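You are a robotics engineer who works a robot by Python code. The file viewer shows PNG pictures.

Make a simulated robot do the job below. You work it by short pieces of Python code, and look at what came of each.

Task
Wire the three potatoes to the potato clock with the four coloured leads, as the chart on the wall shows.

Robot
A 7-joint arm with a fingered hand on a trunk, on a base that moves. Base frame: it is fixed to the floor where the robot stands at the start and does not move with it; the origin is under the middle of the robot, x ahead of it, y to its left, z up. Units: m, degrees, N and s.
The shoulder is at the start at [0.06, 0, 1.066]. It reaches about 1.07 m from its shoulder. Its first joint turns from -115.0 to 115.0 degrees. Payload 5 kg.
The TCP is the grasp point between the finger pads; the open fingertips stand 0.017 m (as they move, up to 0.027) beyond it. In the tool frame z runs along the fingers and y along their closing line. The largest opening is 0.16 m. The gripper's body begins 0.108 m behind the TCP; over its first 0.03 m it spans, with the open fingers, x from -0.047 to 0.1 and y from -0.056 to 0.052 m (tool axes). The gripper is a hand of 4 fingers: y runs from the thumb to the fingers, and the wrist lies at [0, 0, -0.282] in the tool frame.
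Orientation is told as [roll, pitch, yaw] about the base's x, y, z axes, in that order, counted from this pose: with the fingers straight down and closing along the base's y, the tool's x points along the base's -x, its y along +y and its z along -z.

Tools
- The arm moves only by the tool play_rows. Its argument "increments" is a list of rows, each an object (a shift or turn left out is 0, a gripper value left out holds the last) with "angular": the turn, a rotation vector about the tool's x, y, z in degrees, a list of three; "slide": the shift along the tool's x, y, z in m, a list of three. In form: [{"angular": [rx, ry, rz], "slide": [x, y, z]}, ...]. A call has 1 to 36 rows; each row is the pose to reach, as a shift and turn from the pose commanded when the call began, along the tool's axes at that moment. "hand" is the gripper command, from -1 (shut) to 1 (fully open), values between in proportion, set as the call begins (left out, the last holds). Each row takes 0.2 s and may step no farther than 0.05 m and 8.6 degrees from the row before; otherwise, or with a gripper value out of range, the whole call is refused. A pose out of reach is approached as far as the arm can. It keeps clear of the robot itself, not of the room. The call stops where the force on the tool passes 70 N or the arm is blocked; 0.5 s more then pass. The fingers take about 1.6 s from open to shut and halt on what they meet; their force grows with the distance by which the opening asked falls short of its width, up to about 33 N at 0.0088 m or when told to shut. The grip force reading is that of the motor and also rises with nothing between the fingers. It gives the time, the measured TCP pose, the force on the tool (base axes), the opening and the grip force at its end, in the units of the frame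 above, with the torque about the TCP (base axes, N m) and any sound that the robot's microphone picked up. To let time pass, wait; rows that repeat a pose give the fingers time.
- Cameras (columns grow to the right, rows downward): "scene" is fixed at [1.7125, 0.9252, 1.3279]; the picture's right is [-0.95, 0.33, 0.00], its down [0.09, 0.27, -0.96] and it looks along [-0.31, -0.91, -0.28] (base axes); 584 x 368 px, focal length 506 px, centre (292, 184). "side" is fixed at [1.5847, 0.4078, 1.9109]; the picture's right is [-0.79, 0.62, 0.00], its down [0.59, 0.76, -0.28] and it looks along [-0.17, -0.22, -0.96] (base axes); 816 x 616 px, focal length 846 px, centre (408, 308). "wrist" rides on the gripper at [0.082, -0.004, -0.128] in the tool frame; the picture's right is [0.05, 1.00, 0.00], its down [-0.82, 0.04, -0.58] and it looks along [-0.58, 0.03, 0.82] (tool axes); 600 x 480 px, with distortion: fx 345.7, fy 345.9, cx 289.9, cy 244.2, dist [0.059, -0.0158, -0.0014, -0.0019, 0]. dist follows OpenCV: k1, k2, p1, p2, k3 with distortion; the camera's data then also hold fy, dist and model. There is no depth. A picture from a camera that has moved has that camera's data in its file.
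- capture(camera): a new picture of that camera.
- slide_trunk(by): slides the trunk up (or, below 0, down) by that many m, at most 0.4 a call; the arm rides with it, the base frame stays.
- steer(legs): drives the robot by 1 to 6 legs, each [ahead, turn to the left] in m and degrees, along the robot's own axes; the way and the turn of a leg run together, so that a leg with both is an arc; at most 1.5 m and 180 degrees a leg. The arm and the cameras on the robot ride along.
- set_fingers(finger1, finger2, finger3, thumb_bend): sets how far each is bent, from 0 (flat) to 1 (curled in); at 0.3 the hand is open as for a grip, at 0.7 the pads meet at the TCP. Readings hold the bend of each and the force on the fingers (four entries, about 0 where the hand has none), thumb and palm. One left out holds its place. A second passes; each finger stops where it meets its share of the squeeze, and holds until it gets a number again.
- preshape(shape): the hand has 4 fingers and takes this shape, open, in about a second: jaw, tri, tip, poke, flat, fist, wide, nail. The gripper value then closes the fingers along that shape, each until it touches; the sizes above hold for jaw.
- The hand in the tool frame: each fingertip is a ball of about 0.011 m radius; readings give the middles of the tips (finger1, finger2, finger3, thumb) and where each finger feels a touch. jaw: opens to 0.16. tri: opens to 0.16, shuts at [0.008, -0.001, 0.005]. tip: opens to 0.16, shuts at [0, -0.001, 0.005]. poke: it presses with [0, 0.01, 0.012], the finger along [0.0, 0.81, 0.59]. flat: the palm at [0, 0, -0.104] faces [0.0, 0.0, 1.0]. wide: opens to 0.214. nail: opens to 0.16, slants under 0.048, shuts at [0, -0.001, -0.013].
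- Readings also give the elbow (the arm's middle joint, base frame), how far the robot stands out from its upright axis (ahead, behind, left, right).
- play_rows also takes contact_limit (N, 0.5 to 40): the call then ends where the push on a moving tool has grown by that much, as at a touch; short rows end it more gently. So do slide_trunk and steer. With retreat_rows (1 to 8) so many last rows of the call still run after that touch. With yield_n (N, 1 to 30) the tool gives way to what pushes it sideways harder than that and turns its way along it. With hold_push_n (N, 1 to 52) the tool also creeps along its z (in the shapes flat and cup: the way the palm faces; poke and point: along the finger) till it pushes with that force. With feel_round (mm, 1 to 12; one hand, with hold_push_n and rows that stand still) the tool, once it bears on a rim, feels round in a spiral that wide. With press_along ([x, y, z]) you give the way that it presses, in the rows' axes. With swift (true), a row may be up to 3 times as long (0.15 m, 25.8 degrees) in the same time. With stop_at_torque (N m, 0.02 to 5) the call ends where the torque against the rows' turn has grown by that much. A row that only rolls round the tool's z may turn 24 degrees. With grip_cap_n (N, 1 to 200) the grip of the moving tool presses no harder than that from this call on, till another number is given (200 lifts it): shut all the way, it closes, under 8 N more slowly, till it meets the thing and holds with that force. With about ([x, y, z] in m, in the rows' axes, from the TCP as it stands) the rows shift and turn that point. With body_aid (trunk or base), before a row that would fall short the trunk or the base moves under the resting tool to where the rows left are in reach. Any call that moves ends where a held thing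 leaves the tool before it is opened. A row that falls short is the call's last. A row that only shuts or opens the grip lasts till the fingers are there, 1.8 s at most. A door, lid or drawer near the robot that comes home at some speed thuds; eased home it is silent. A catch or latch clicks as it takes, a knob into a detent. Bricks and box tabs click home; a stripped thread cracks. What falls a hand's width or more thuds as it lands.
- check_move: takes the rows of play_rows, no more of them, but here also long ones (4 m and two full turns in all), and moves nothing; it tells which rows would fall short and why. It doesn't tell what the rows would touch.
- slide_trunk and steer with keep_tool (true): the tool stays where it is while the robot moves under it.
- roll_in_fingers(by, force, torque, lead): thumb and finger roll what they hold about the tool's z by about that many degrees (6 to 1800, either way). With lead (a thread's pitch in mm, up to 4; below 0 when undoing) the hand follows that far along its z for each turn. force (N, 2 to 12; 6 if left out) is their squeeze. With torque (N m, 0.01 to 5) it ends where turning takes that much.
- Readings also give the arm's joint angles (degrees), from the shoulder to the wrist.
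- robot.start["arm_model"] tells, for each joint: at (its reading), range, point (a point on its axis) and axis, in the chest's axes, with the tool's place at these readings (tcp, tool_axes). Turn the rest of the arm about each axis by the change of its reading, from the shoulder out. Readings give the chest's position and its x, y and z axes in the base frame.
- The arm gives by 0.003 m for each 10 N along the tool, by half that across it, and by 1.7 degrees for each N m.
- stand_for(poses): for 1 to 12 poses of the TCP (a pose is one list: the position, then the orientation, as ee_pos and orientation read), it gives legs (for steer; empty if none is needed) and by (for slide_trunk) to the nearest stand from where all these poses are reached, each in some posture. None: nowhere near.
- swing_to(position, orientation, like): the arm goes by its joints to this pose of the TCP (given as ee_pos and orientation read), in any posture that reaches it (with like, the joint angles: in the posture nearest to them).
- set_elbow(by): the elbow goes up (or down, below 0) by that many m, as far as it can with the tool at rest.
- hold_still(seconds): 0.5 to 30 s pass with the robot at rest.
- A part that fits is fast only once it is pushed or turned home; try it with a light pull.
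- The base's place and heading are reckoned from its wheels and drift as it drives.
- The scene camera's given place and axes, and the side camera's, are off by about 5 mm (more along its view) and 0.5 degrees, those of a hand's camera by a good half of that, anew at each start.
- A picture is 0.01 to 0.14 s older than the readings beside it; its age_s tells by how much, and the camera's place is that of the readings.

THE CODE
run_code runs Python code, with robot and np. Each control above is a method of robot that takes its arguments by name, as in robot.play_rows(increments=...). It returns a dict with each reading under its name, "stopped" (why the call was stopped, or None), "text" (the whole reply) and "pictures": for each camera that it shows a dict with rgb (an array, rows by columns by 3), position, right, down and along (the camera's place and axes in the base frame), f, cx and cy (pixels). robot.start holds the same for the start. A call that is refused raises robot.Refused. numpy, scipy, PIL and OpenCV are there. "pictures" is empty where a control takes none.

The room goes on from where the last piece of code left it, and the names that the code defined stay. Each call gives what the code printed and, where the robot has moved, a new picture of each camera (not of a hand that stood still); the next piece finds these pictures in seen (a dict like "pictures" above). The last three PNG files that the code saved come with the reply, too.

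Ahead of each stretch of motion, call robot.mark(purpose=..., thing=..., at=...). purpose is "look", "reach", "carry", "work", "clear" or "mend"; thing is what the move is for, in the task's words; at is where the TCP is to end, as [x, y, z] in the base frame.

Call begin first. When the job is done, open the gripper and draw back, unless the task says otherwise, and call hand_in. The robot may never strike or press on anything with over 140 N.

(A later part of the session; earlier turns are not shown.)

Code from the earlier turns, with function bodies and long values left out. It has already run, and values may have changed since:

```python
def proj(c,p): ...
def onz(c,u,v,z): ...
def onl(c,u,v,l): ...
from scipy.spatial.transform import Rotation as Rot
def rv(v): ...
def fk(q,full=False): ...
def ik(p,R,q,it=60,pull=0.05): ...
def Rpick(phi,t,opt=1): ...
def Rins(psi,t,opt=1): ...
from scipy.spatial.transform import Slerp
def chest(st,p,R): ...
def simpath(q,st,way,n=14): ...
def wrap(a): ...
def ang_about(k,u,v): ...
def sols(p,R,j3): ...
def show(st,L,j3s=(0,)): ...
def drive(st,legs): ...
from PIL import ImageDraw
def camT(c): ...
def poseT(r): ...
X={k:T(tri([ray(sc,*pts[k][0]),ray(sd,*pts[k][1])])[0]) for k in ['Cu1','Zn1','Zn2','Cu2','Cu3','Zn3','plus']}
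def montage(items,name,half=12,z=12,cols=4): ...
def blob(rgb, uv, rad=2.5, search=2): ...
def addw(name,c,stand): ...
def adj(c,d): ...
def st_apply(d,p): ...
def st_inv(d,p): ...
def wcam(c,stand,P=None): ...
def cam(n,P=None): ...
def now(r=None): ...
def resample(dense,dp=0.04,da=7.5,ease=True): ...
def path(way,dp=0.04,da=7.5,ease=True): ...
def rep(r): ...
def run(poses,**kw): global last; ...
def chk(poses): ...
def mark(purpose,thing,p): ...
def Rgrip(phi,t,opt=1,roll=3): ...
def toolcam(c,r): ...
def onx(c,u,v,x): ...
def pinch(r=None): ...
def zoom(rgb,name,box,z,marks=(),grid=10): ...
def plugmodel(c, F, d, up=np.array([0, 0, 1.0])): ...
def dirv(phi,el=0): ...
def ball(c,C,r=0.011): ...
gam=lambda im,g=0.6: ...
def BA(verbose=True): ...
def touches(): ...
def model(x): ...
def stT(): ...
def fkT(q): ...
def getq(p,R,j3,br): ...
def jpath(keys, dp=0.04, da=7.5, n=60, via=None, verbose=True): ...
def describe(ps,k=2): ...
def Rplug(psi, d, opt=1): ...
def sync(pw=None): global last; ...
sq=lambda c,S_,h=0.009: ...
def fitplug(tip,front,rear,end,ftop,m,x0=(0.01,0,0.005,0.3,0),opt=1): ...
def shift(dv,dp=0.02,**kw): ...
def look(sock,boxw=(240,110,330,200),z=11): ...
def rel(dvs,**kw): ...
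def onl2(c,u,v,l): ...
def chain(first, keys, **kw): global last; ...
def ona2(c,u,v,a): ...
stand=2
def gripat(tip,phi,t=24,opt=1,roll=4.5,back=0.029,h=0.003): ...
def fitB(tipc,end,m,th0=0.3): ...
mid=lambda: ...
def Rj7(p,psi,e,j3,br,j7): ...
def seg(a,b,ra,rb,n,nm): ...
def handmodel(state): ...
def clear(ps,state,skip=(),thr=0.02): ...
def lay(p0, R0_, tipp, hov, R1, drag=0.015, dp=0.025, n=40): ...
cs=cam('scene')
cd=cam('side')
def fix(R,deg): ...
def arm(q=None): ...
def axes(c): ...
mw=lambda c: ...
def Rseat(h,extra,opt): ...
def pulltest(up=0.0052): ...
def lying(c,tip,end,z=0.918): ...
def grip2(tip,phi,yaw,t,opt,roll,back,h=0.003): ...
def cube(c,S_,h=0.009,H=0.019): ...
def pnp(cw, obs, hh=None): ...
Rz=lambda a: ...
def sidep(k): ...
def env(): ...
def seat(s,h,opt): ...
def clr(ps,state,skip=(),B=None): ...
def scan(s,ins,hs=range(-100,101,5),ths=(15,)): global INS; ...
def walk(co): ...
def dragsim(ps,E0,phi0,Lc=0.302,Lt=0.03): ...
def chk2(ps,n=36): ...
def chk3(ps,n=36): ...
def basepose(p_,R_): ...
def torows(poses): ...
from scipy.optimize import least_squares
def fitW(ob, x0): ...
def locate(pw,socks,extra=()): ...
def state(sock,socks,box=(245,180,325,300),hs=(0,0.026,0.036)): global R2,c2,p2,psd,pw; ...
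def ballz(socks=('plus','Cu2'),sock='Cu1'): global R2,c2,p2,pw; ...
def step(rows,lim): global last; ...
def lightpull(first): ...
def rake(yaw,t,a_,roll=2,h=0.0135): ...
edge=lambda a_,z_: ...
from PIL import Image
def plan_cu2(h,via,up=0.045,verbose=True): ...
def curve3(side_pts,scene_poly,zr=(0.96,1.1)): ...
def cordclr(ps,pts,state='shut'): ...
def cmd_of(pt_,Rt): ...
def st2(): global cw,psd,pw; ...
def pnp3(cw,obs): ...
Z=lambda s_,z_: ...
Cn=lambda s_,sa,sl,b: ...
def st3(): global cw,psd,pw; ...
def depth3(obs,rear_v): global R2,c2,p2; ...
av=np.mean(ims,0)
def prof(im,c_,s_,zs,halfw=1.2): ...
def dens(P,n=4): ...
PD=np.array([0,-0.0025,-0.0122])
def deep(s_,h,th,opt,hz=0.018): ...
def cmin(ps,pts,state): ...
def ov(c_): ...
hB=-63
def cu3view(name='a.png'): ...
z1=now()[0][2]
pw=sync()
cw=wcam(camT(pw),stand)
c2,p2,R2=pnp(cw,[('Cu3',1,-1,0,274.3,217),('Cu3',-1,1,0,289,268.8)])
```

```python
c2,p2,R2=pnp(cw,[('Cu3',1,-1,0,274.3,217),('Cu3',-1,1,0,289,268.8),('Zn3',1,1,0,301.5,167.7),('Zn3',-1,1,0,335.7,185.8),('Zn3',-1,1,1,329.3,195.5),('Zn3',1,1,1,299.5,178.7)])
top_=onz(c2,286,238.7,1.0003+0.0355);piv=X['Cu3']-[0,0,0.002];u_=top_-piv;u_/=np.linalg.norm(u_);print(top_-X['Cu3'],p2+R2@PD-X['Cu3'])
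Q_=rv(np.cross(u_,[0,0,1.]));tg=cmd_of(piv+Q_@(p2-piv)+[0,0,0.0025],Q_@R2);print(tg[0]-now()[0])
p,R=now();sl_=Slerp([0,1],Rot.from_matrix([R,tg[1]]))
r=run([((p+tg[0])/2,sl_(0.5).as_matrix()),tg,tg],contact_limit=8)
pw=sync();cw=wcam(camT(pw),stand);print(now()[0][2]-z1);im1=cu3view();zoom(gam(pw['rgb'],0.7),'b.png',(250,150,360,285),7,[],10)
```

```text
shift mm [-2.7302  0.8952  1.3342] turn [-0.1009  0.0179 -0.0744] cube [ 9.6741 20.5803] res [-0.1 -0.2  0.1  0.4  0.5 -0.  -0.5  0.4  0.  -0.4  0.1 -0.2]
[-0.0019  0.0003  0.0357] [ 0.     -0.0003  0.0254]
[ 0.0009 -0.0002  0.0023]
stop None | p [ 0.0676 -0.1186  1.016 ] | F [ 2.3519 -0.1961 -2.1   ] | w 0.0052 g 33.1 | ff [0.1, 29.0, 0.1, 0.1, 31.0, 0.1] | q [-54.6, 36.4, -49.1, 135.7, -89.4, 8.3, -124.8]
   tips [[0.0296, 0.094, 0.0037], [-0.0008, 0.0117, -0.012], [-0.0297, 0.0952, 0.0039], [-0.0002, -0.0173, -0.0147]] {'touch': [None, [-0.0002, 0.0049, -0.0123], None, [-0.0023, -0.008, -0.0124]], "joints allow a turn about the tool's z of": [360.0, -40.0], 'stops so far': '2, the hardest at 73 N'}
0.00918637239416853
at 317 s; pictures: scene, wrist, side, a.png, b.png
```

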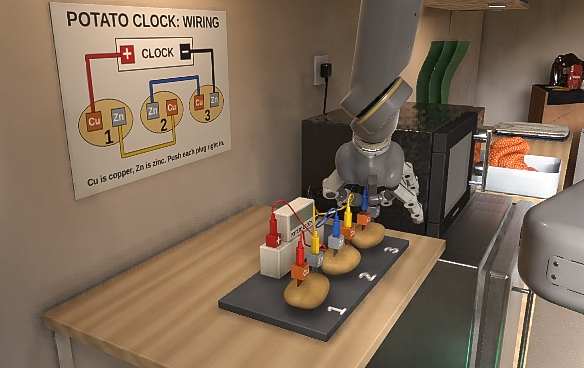

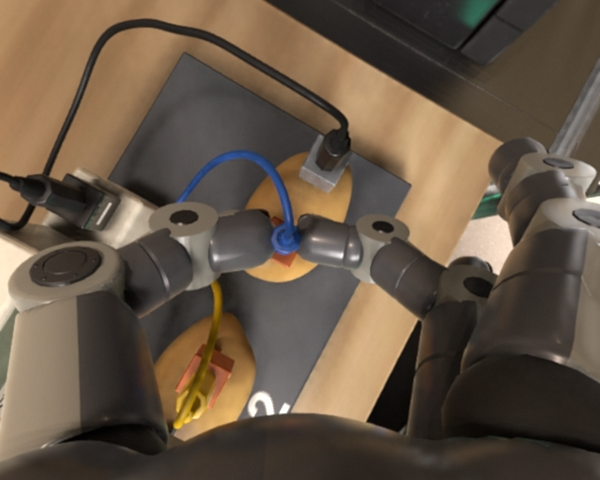

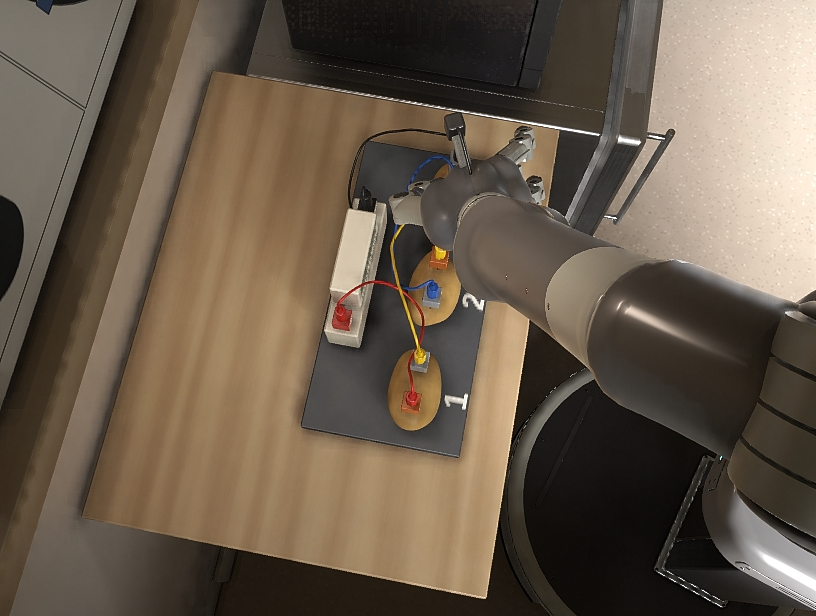

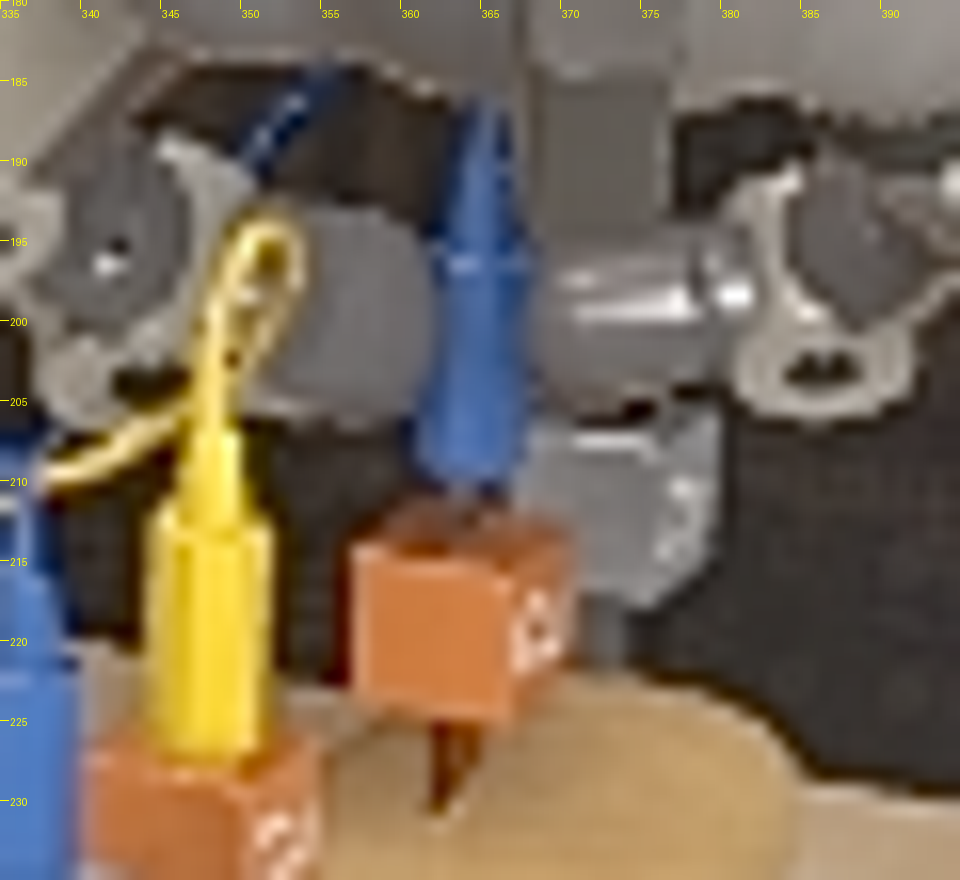

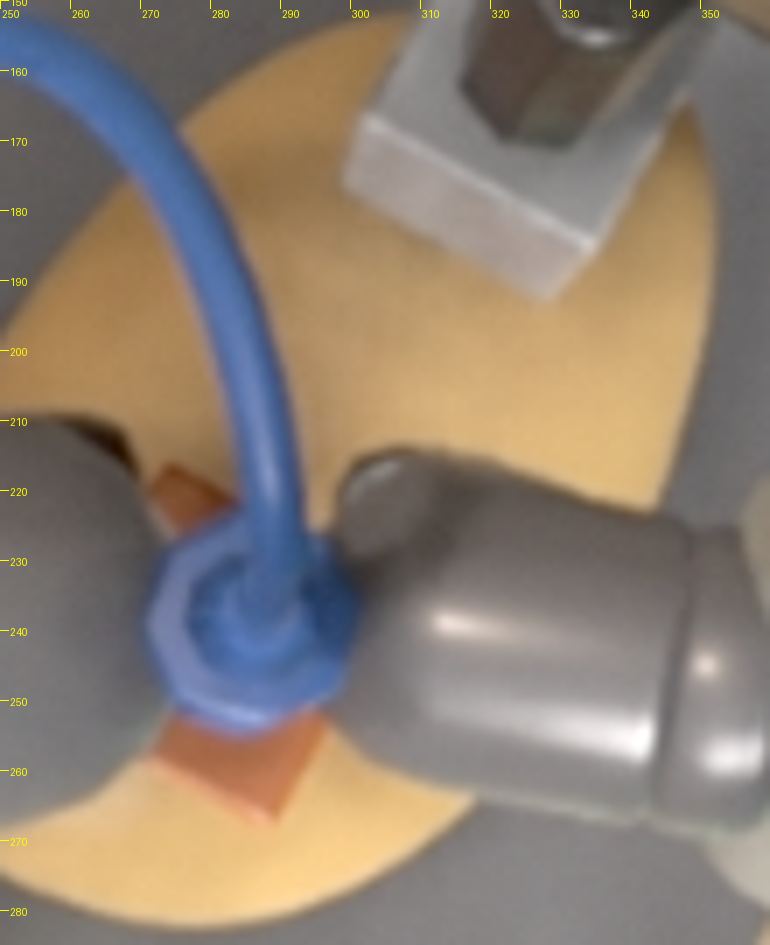

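```python
mark('mend','blue lead',now()[0]-[0,0,0.0095])
r=step([(0.0006,0,-z_) for z_ in(0.0015,0.003,0.0045,0.006,0.0075,0.0087,0.0087,0.0087)],16);sync();print(now()[0][2]-z1,r['joint angles']);im1=cu3view()
```

```text
None [1.6743 0.2899 7.09  ] None 0.0027559347506285192 [-52.9, 37.0, -47.2, 135.5, -96.3, 8.9, -117.9]
at 319 s; pictures: scene, wrist, side, a.png
```

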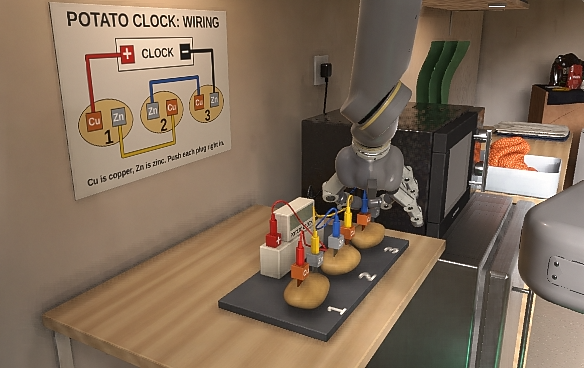

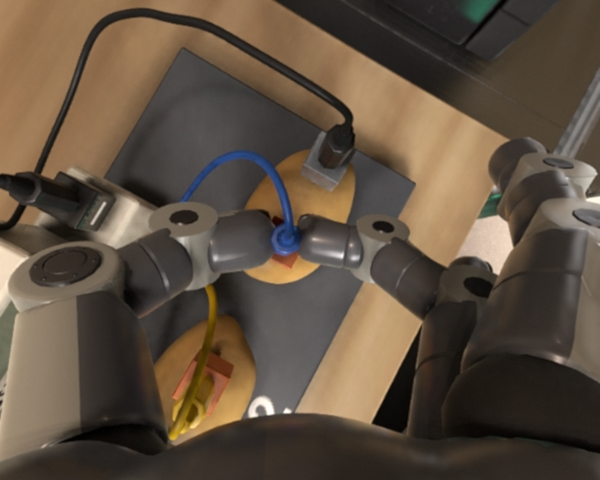

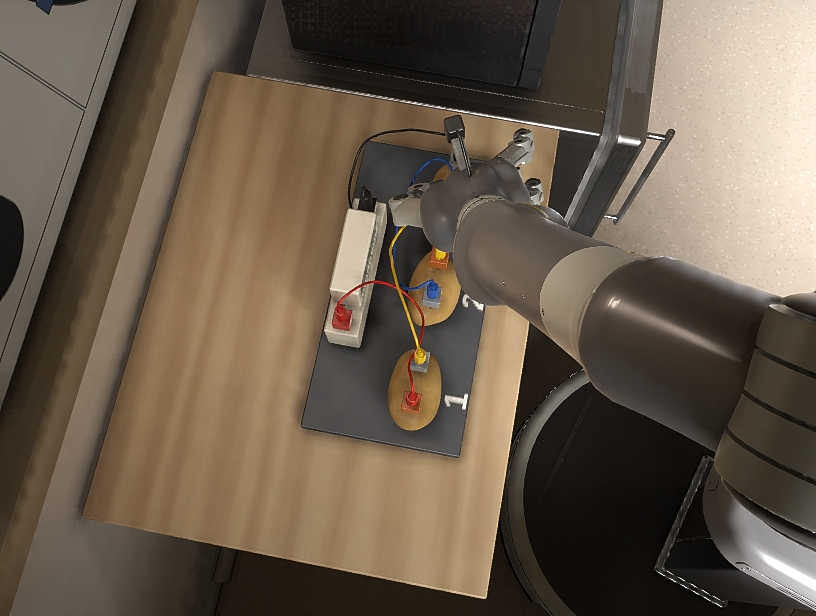

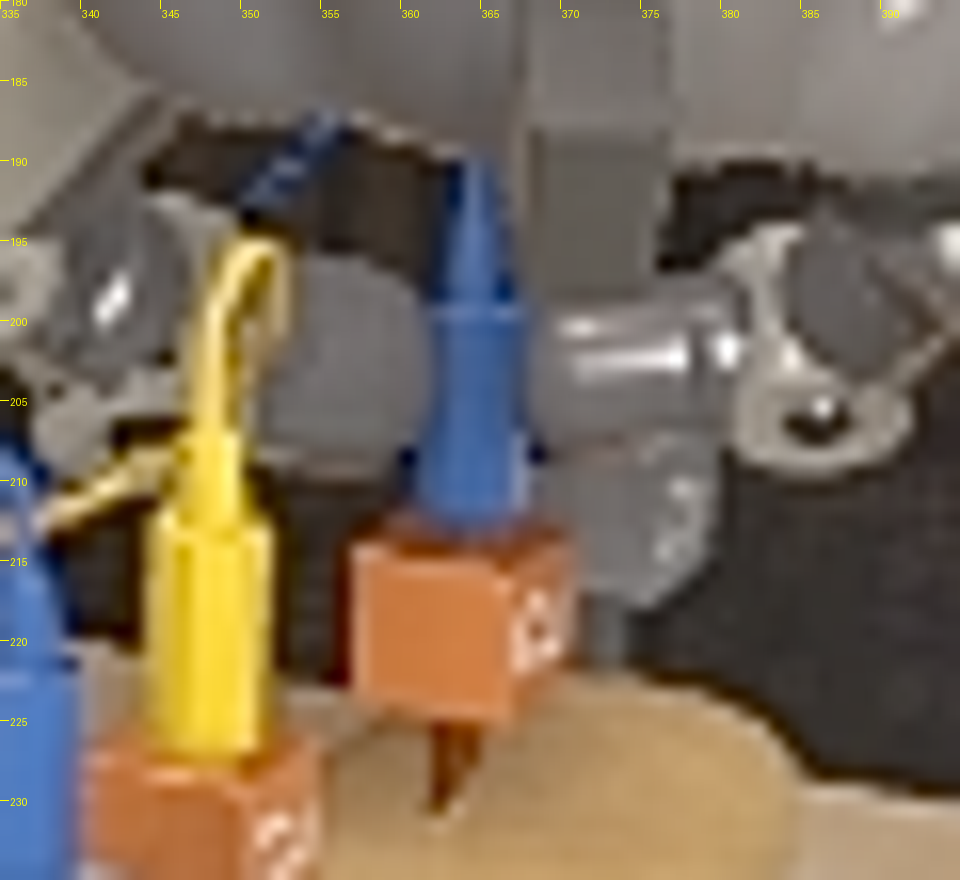

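```python
r=step([(0.0003,0,-z_) for z_ in(0.0012,0.0024,0.0035,0.0043,0.0047,0.0047,0.0047)],16);sync();print(now()[0][2]-z1,r['joint angles']);im1=cu3view()
```

```text
None [ 2.4191  0.7014 10.91  ] snap -0.000909528457765596 [-51.9, 37.2, -46.2, 135.4, -99.5, 9.4, -114.7]
at 320 s; pictures: scene, wrist, side, a.png
```

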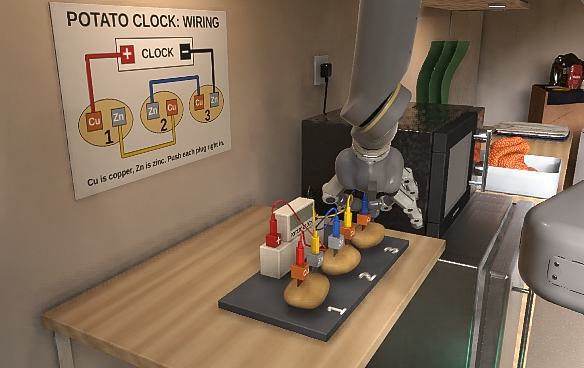

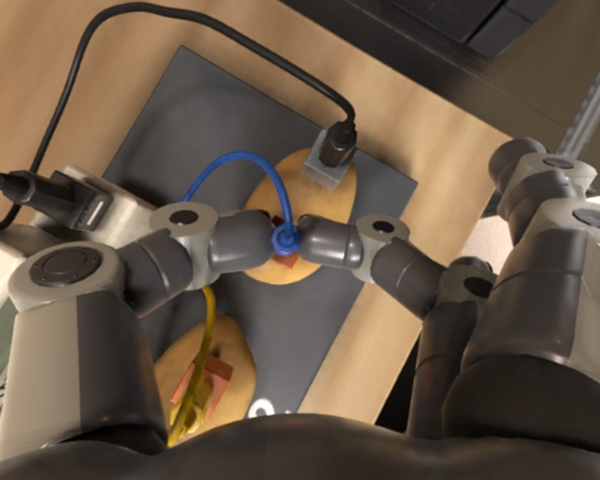

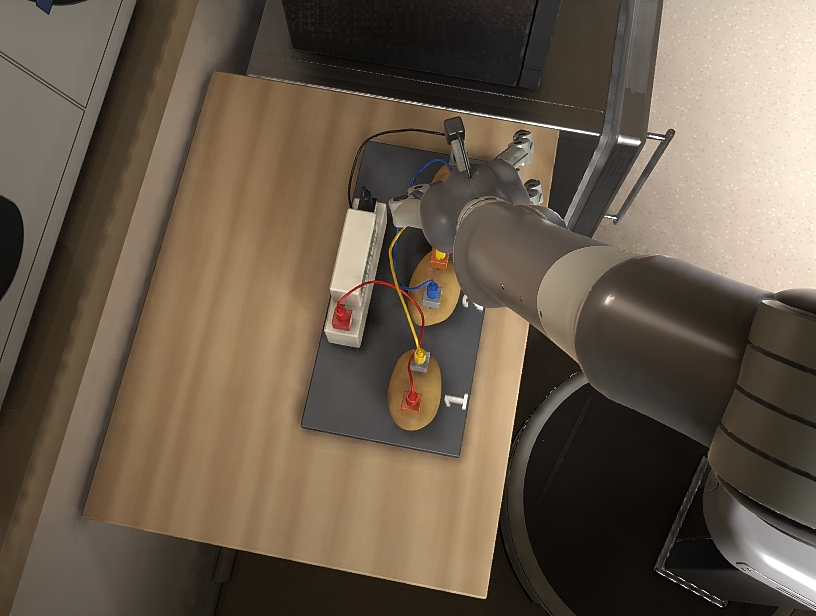

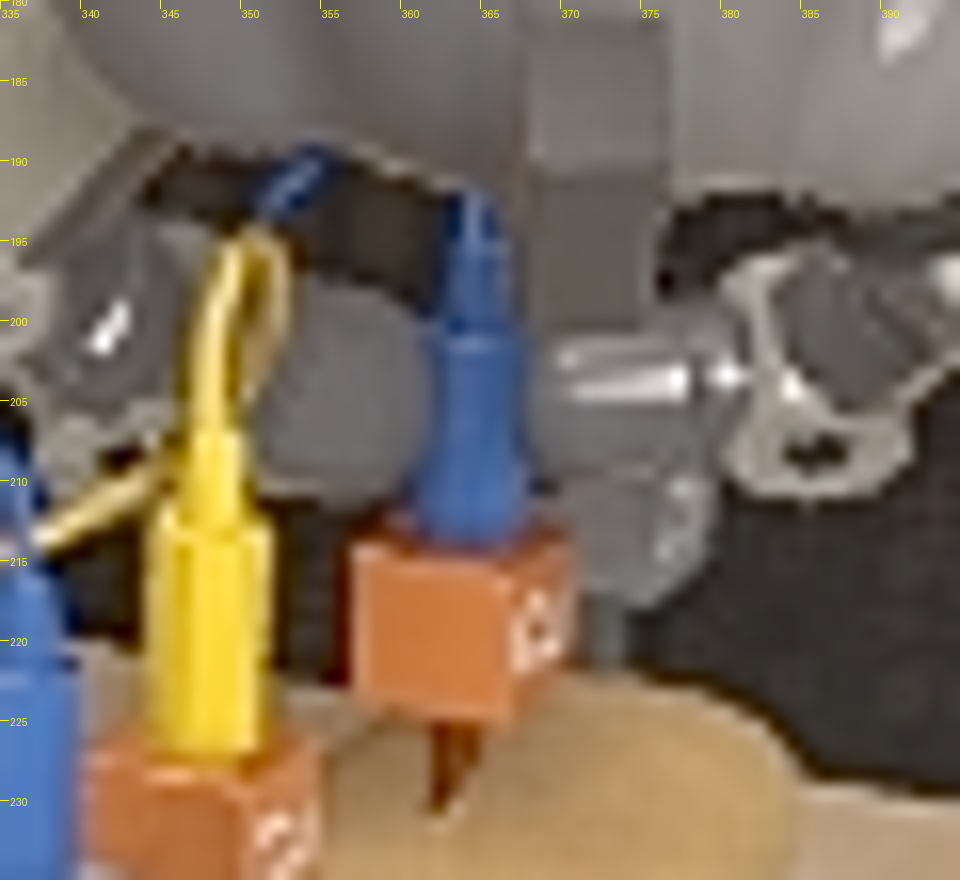

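```python
z2=now()[0][2]
f_,tot=lightpull(0.0043);print(f_,tot,'rose',now()[0][2]-z2);im2=cu3view()
```

```text
None [-0.1505  0.0253 -2.63  ] None 
None [-1.8901  0.2839 -6.99  ] None 0.0005
-6.99 0.0048000000000000004 rose 0.0011069328472219642
at 322 s; pictures: scene, wrist, side, a.png
```

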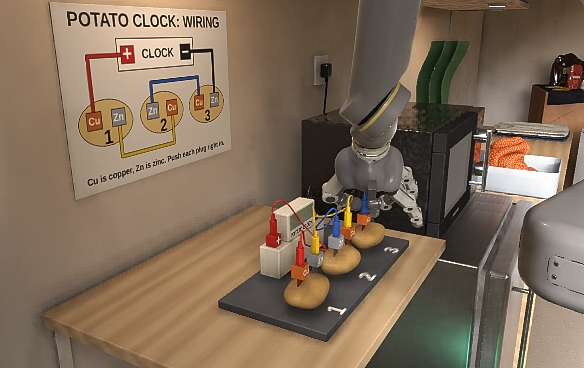

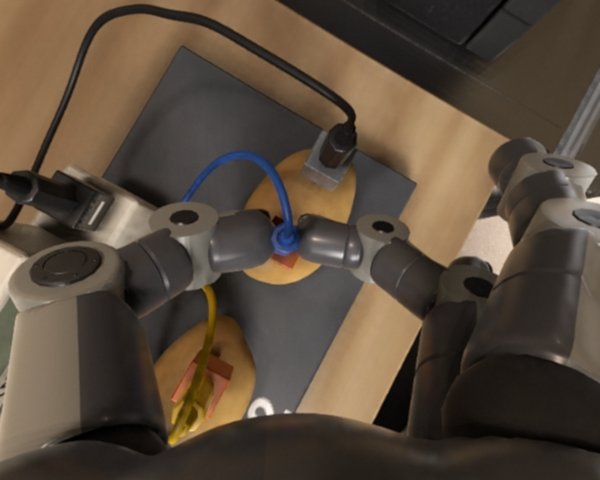

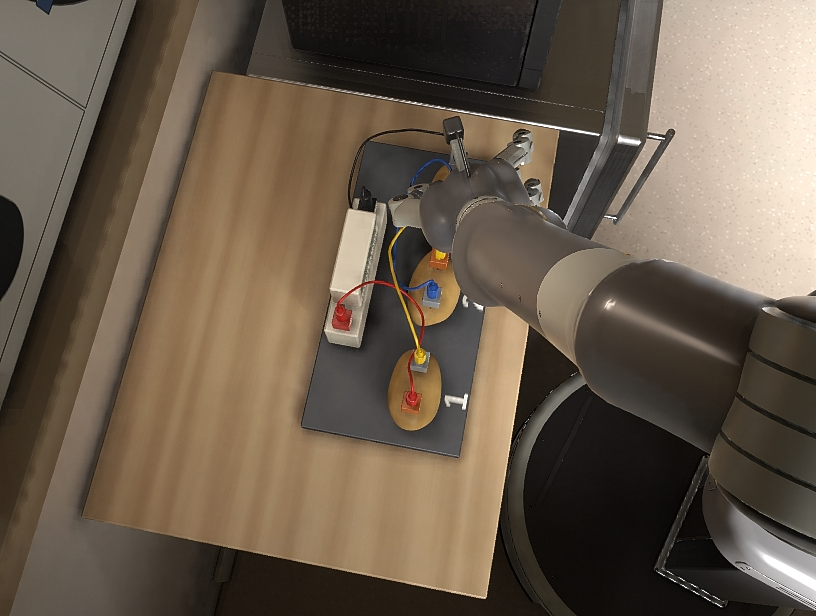

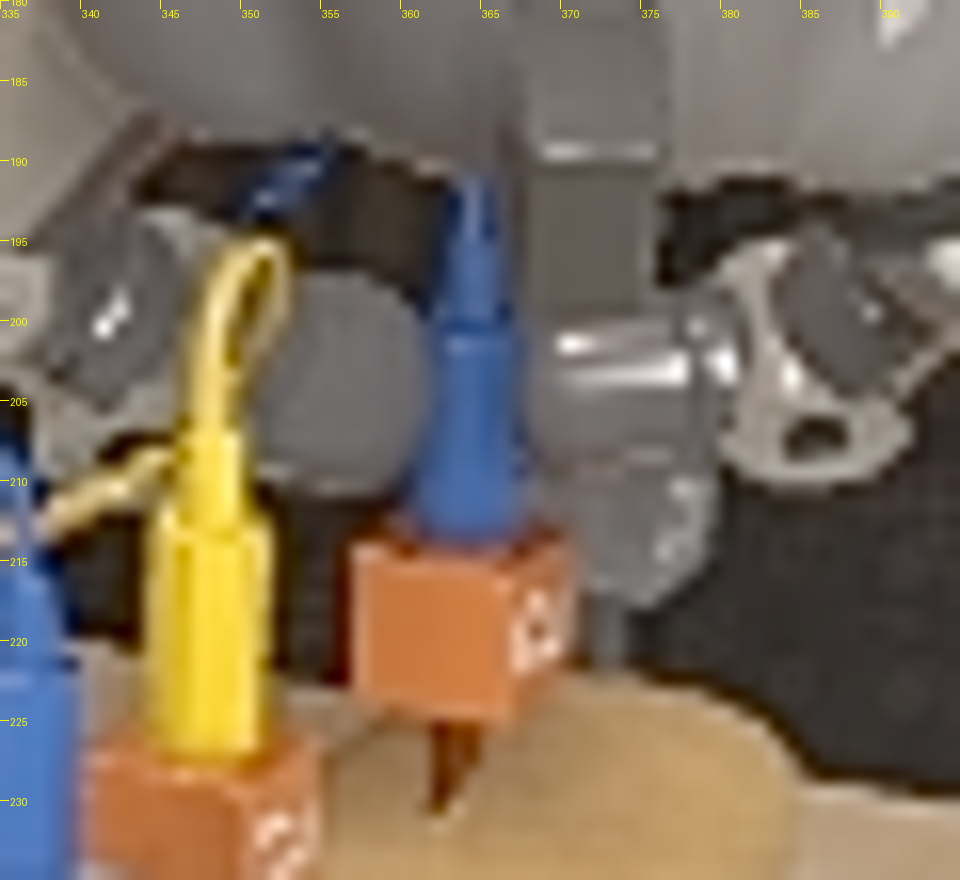

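```python
p,R=now();mark('clear','blue lead',p-0.012*dirv(hB)+[0,0,0.05])
r=rel([(-0.0003,0,-0.0016)]*3,hand=-0.72);sync()
im3=cu3view()
def vshift(a_,b_,box):
    import cv2
    x0,y0,x1,y1=box;from scipy.ndimage import shift as sh
    ds=np.arange(-2,2.01,0.05);fa=a_[...,2]-a_[...,0];fb=b_[...,2]-b_[...,0]
    e=[1-np.corrcoef(sh(fb[y0-6:y1+6,x0:x1],(-d,0),order=3)[6:-6].ravel(),fa[y0:y1,x0:x1].ravel())[0,1] for d in ds];return ds[np.argmin(e)]
print('foot shift px vs pressed',vshift(im1,im3,(362,210,367,218)),'vs the proud state',vshift(av,im3,(362,210,367,218)))
```

```text
stop None | p [ 0.0686 -0.1183  1.0073] | F [-0.0563 -0.2164 -0.2   ] | w 0.0229 g 0.1 | ff [0.0, 0.0, 0.1, 0.0, 0.1, 0.0] | q [-52.4, 37.3, -46.7, 135.4, -98.2, 9.1, -116.0]
   tips [[0.0305, 0.1235, -0.0127], [0.0005, 0.0235, -0.0119], [-0.0297, 0.124, -0.0135], [0.0011, -0.0248, -0.0141]] {'mean force': [0.01, 0.35, 0.18], "joints allow a turn about the tool's z of": [300.0, -130.0], 'stops so far': '2, the hardest at 73 N'}
foot shift px vs pressed -0.14999999999999836 vs the proud state 0.6000000000000023
at 323 s; pictures: scene, wrist, side, a.png
```

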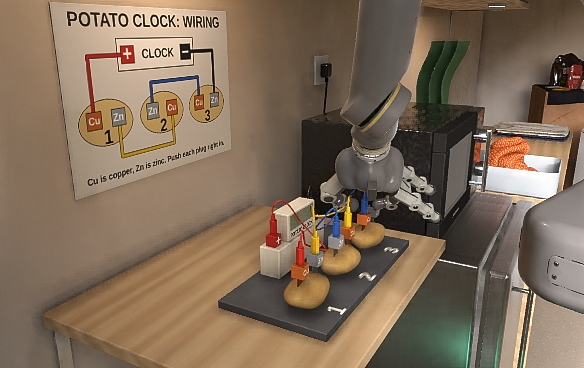

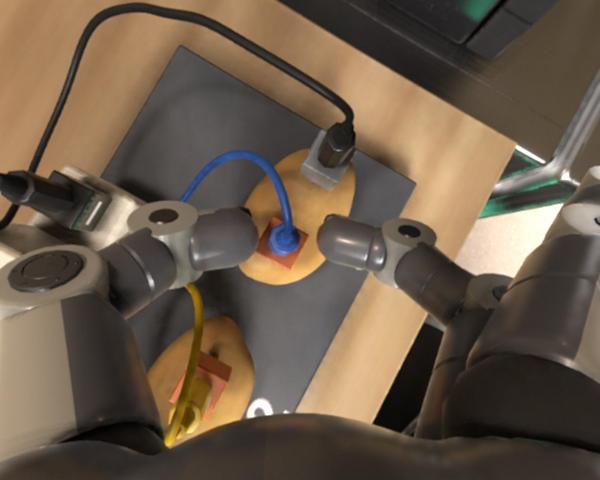

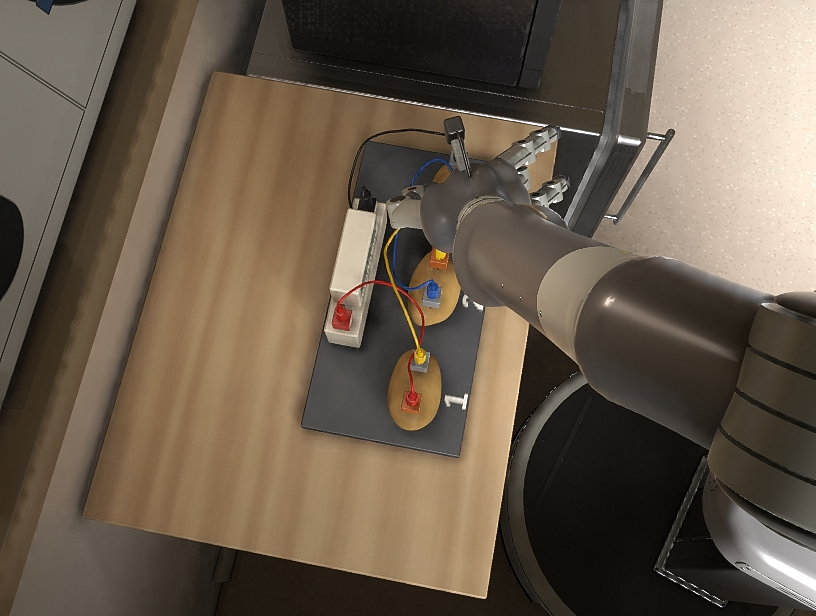

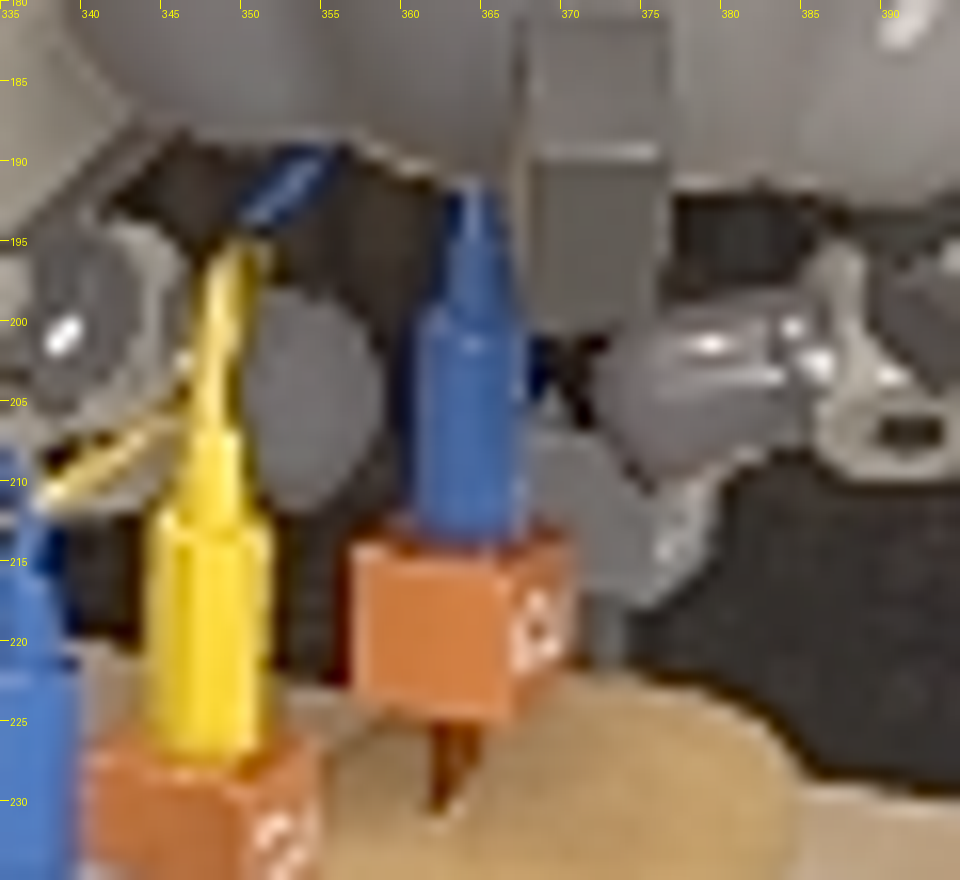

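```python
pw=sync();cw=wcam(camT(pw),stand)
avw=np.mean([robot.capture(camera='wrist')['pictures']['wrist']['rgb'].astype(float) for _ in range(8)],0)
zoom(gam(avw,0.4),'a.png',(0,150,130,250),9,[],10)
zoom(gam(avw,0.5),'b.png',(295,105,370,195),11,[],10)
```

```text
at 323 s; pictures: a.png, b.png
```

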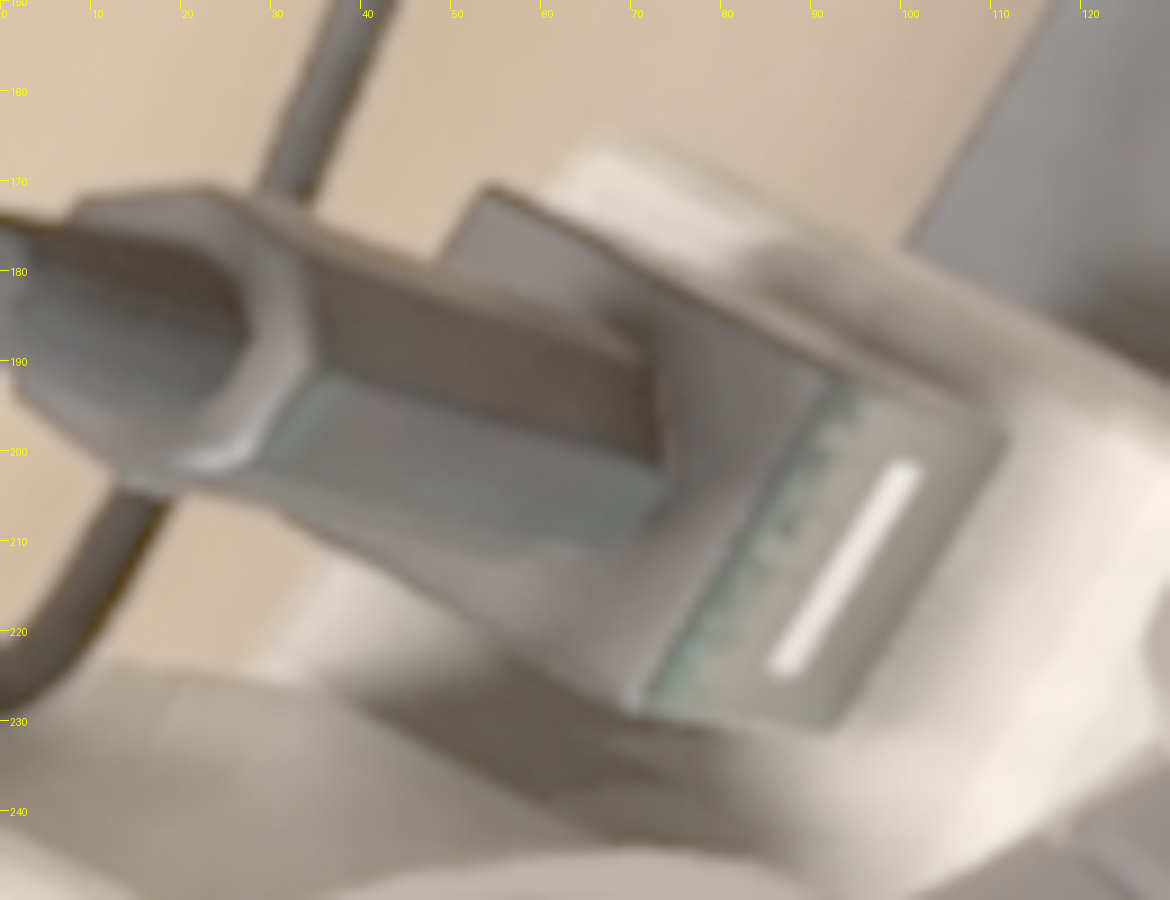

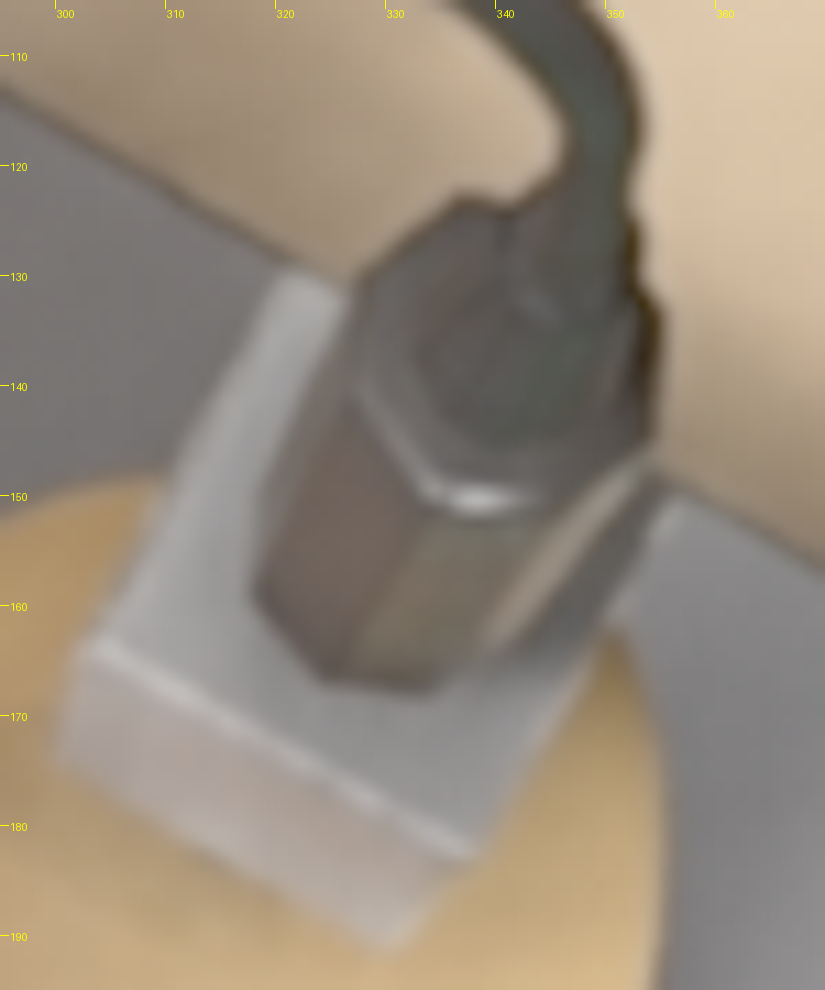

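```python
c2,p2,R2=pnp(cw,[('minus',1,-1,0,54,170),('minus',-1,-1,0,93.5,191.5),('minus',-1,1,0,70.5,229),('minus',-1,1,1,93,231.5),('Zn3',1,1,0,303,163.5),('Zn3',-1,1,0,338.5,182.8),('Zn3',1,-1,0,321,129),('Zn3',-1,-1,0,357,149.7),('Zn3',-1,1,1,330.5,191.8)])
for s_,foot,rear in(('minus',[(72.5,189),(74,202),(67,211)],(18,187.5)),('Zn3',[(317.8,159),(324,167),(334,168.5)],(341,137))):
    for g_ in(-0.001,0,0.001,0.002,0.003):
        print(s_,g_,'foot radii',[round(np.linalg.norm((onz(c2,u,v,X[s_][2]+g_)-X[s_])[:2])*1000,1) for u,v in foot],'rear off',np.round((onz(c2,*rear,X[s_][2]+g_+0.026)-X[s_])[:2]*1000,1))
```

```text
shift mm [-2.5487  2.2283  2.4871] turn [ 0.0449 -0.0867 -0.0464] cube [ 9.6476 19.8239] res [-0.3 -0.1  0.2  0.2  0.1 -0.4  0.   0.5  0.   0.  -0.8  0.7  1.3  0.1
 -0.3 -0.6 -0.3 -0.4]
minus -0.001 foot radii [np.float64(6.1), np.float64(4.5), np.float64(5.3)] rear off [1.3 0.7]
minus 0 foot radii [np.float64(6.3), np.float64(5.0), np.float64(5.6)] rear off [0.6 0.5]
minus 0.001 foot radii [np.float64(6.6), np.float64(5.6), np.float64(6.0)] rear off [-0.1  0.3]
minus 0.002 foot radii [np.float64(6.8), np.float64(6.1), np.float64(6.3)] rear off [-0.7  0.2]
minus 0.003 foot radii [np.float64(7.1), np.float64(6.7), np.float64(6.7)] rear off [-1.4  0. ]
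Zn3 -0.001 foot radii [np.float64(5.9), np.float64(5.7), np.float64(6.0)] rear off [ 0.3 -0.5]
Zn3 0 foot radii [np.float64(6.1), np.float64(6.0), np.float64(6.2)] rear off [ 0.3 -0. ]
Zn3 0.001 foot radii [np.float64(6.3), np.float64(6.3), np.float64(6.4)] rear off [0.3 0.4]
Zn3 0.002 foot radii [np.float64(6.6), np.float64(6.6), np.float64(6.6)] rear off [0.3 0.8]
Zn3 0.003 foot radii [np.float64(6.8), np.float64(6.9), np.float64(6.8)] rear off [0.4 1.2]
at 323 s; pictures: none, as the robot has not moved
```

```python
g_=avw.mean(2);g_=np.clip((np.log(g_+4)-np.log(8))/(np.log(70)-np.log(8)),0,1)*255;G3=np.repeat(g_[...,None],3,2)
zoom(G3,'a.png',(0,162,100,236),12,[],5)
zoom(np.clip(avw*5,0,255),'b.png',(40,168,100,236),15,[],5)
```

```text
at 323 s; pictures: a.png, b.png
```

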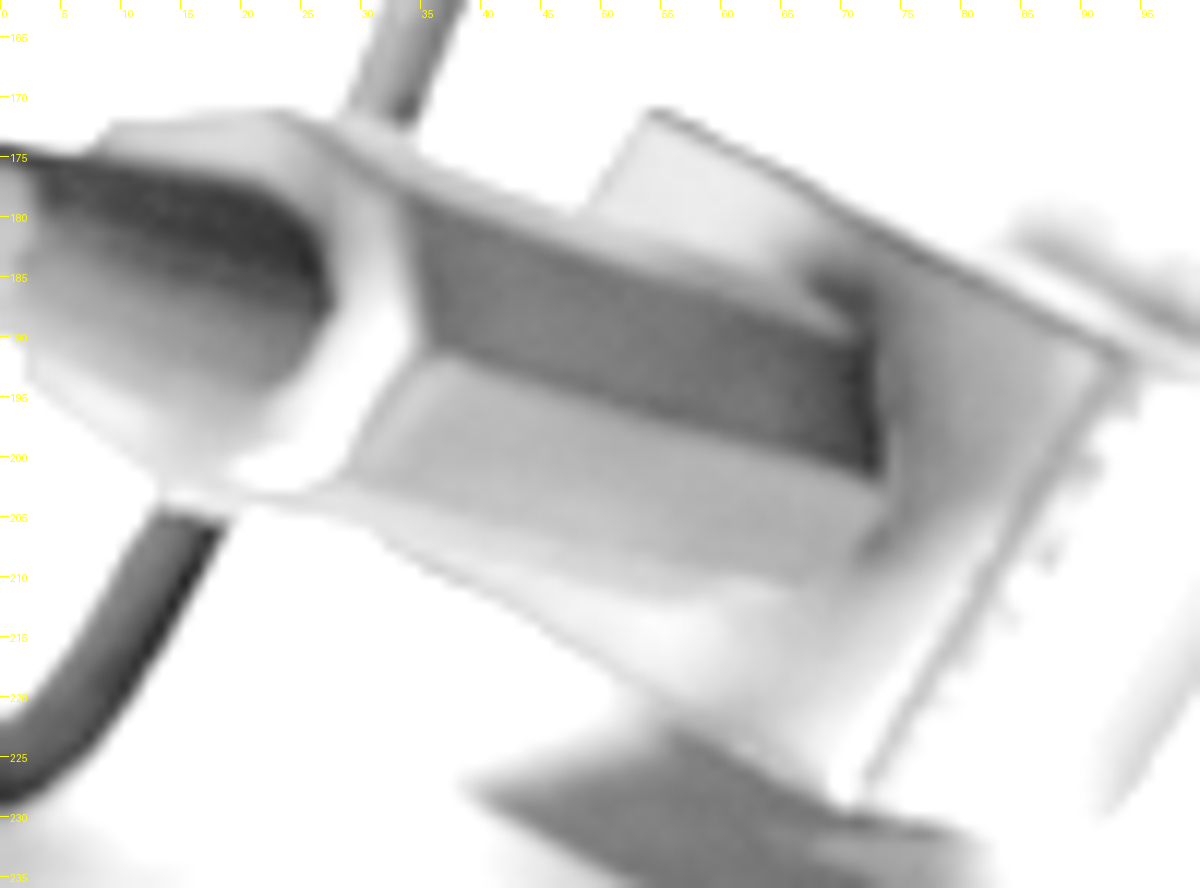

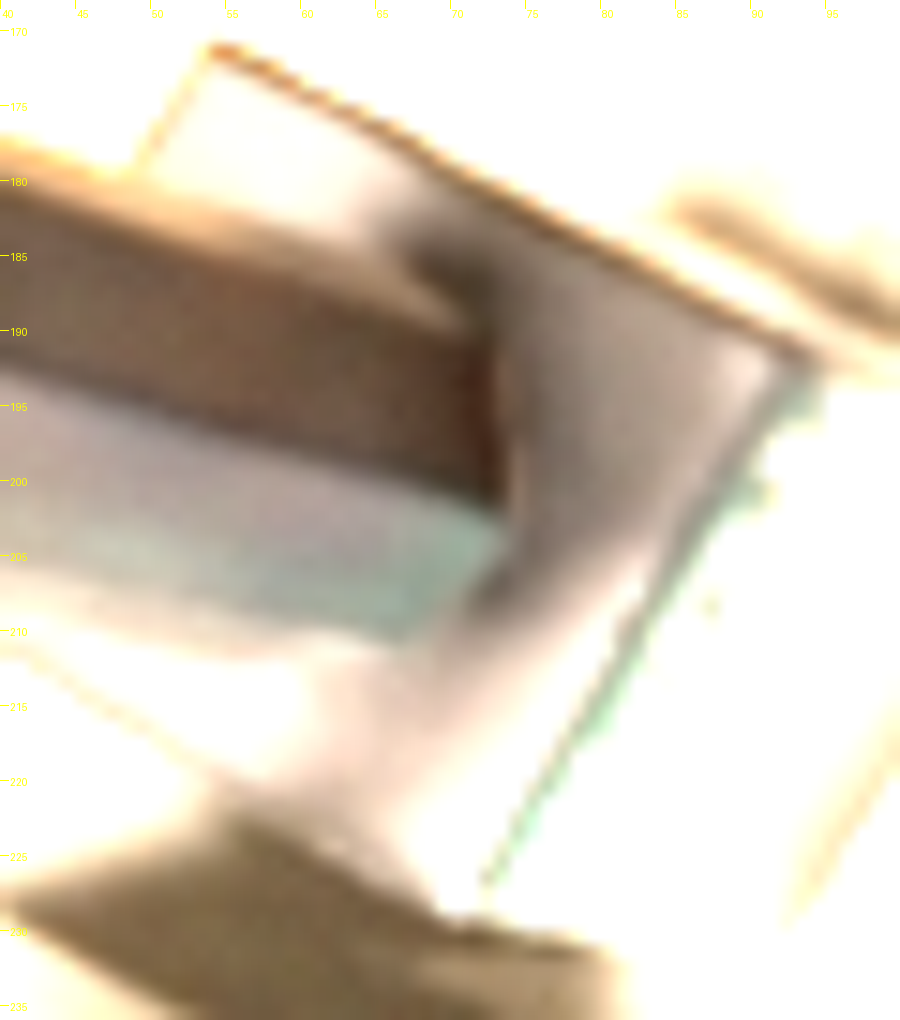

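```python
cub=[('minus',1,-1,0,54,170),('minus',-1,-1,0,93.3,191.3),('minus',-1,1,0,70.7,229.5),('minus',-1,1,1,93,231.5),('Zn3',1,1,0,303,163.5),('Zn3',-1,1,0,338.5,182.8),('Zn3',1,-1,0,321,129),('Zn3',-1,-1,0,357,149.7),('Zn3',-1,1,1,330.5,191.8)]
PV={'minus':([(0,9,171.8),(1,23.5,170.5),(2,33.8,178.3),(3,35.6,191),(4,28.3,202.3),(5,13.5,203.8),(6,2,194)],[(2,72.3,190.8),(3,74,202.5),(4,67.5,211.3)]),
    'Zn3':([(0,337,122.3),(-1,327,130.5),(-2,327,141),(-3,334,150.5),(2,355.3,133.5),(3,354.3,145.5)],[(-2,317.8,159),(-3,324,167),(-4,334,168.5)])}
def fitall(sg):
    def f(x):
        o=dict(cw);Q=rv(x[3:6]);o['position']=cw['position']+x[:3]
        for k in('right','down','along'):o[k]=Q@cw[k]
        e=[(proj(o,X[s]+[sa*x[6],sl*x[6],-b*x[7]])-np.array([u,v]))/0.6 for s,sa,sl,b,u,v in cub]
        e+=[x[:3]/0.004,x[3:6]/np.radians(0.5),[(x[6]-0.0095)/0.0005,(x[7]-0.0195)/0.001,(x[9]-0.026)/0.0003]]
        for j,s in enumerate(PV):
            g,ph,ox,oy,lx,ly=x[10+6*j:16+6*j];e.append([ox/0.0002,oy/0.0002,lx/0.02,ly/0.02])
            for hh,L_ in((x[9],PV[s][0]),(0,PV[s][1])):
                for k,u,v in L_:
                    an=ph+sg*k*np.pi/4;e.append((proj(o,X[s]+[ox+lx*(hh+0.007)+x[8]*np.cos(an),oy+ly*(hh+0.007)+x[8]*np.sin(an),g+hh])-np.array([u,v]))/0.6)
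        return np.concatenate([np.ravel(t) for t in e])
    ph=[np.arctan2(*(onz(c2,*PV[s][0][0][1:],X[s][2]+0.026)-X[s])[[1,0]]) for s in PV]
    s_=least_squares(f,np.r_[c2['position']-cw['position'],0,0,0,0.0095,0.0195,0.0061,0.026,0,ph[0],0,0,0,0,0,ph[1],0,0,0,0],x_scale=0.001)
    C_=np.linalg.inv(s_.jac.T@s_.jac);x=s_.x
    print(sg,'rms %.2f'%np.sqrt(np.mean(s_.fun**2)),'cube',x[6:8]*1000,'R,L',x[8:10]*1000,'gap minus %.2f+-%.2f Zn3 %.2f+-%.2f'%(x[10]*1000,np.sqrt(C_[10,10])*1000,x[16]*1000,np.sqrt(C_[16,16])*1000),'lean',x[14:16],x[20:22])
fitall(-1);fitall(1)
```

```text
-1 rms 0.72 cube [ 9.6637 19.6545] R,L [ 6.2358 25.8219] gap minus 2.24+-0.54 Zn3 0.78+-0.92 lean [-0.0194 -0.0067] [0.0066 0.0102]
1 rms 12.07 cube [ 9.6201 19.2536] R,L [ 1.4052 27.7374] gap minus -9.13+-0.55 Zn3 -17.54+-1.02 lean [0.115  0.0491] [ 0.0045 -0.1695]
at 323 s; pictures: none, as the robot has not moved
```

```python
avs=np.mean([robot.capture(camera='scene')['pictures']['scene']['rgb'].astype(float) for _ in range(24)],0)
avd=np.mean([robot.capture(camera='side')['pictures']['side']['rgb'].astype(float) for _ in range(16)],0)
def oct_(c_,s_,z_,ph=0,r_=0.0062): return np.array([proj(c_,X[s_]+[r_*np.cos(t),r_*np.sin(t),z_]) for t in ph+np.arange(9)*np.pi/4])
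def tile(im,c_,s_,zc,half,z,gain,marks):
    u,v=proj(c_,Z(s_,zc));x0,y0=int(u)-half,int(v)-half
    t=Image.fromarray(np.clip(255*(im*gain/255)**0.7,0,255).astype('uint8')).crop((x0,y0,x0+2*half,y0+2*half)).resize((2*half*z,2*half*z),Image.BICUBIC);t2=t.copy();d=ImageDraw.Draw(t2)
    for m in marks:d.line([tuple(q) for q in (m-[x0,y0])*z],fill=(0,255,0))
    return t,t2
for nm_,im_,c_,half in(('a.png',avs,cs,11),('b.png',avd,cd,13)):
    z=22 if half==11 else 19;M=Image.new('RGB',(4*half*z,4*half*z))
    for i,s_ in enumerate(('minus','Zn3')):
        t,t2=tile(im_,c_,s_,0.028 if half==11 else 0.018,half,z,2.5,[oct_(c_,s_,0.026),oct_(c_,s_,0.036,r_=0.0028),oct_(c_,s_,0.0)]);M.paste(t,(0,i*2*half*z));M.paste(t2,(2*half*z,i*2*half*z))
    M.save(nm_)
```

```text
at 323 s; pictures: a.png, b.png
```

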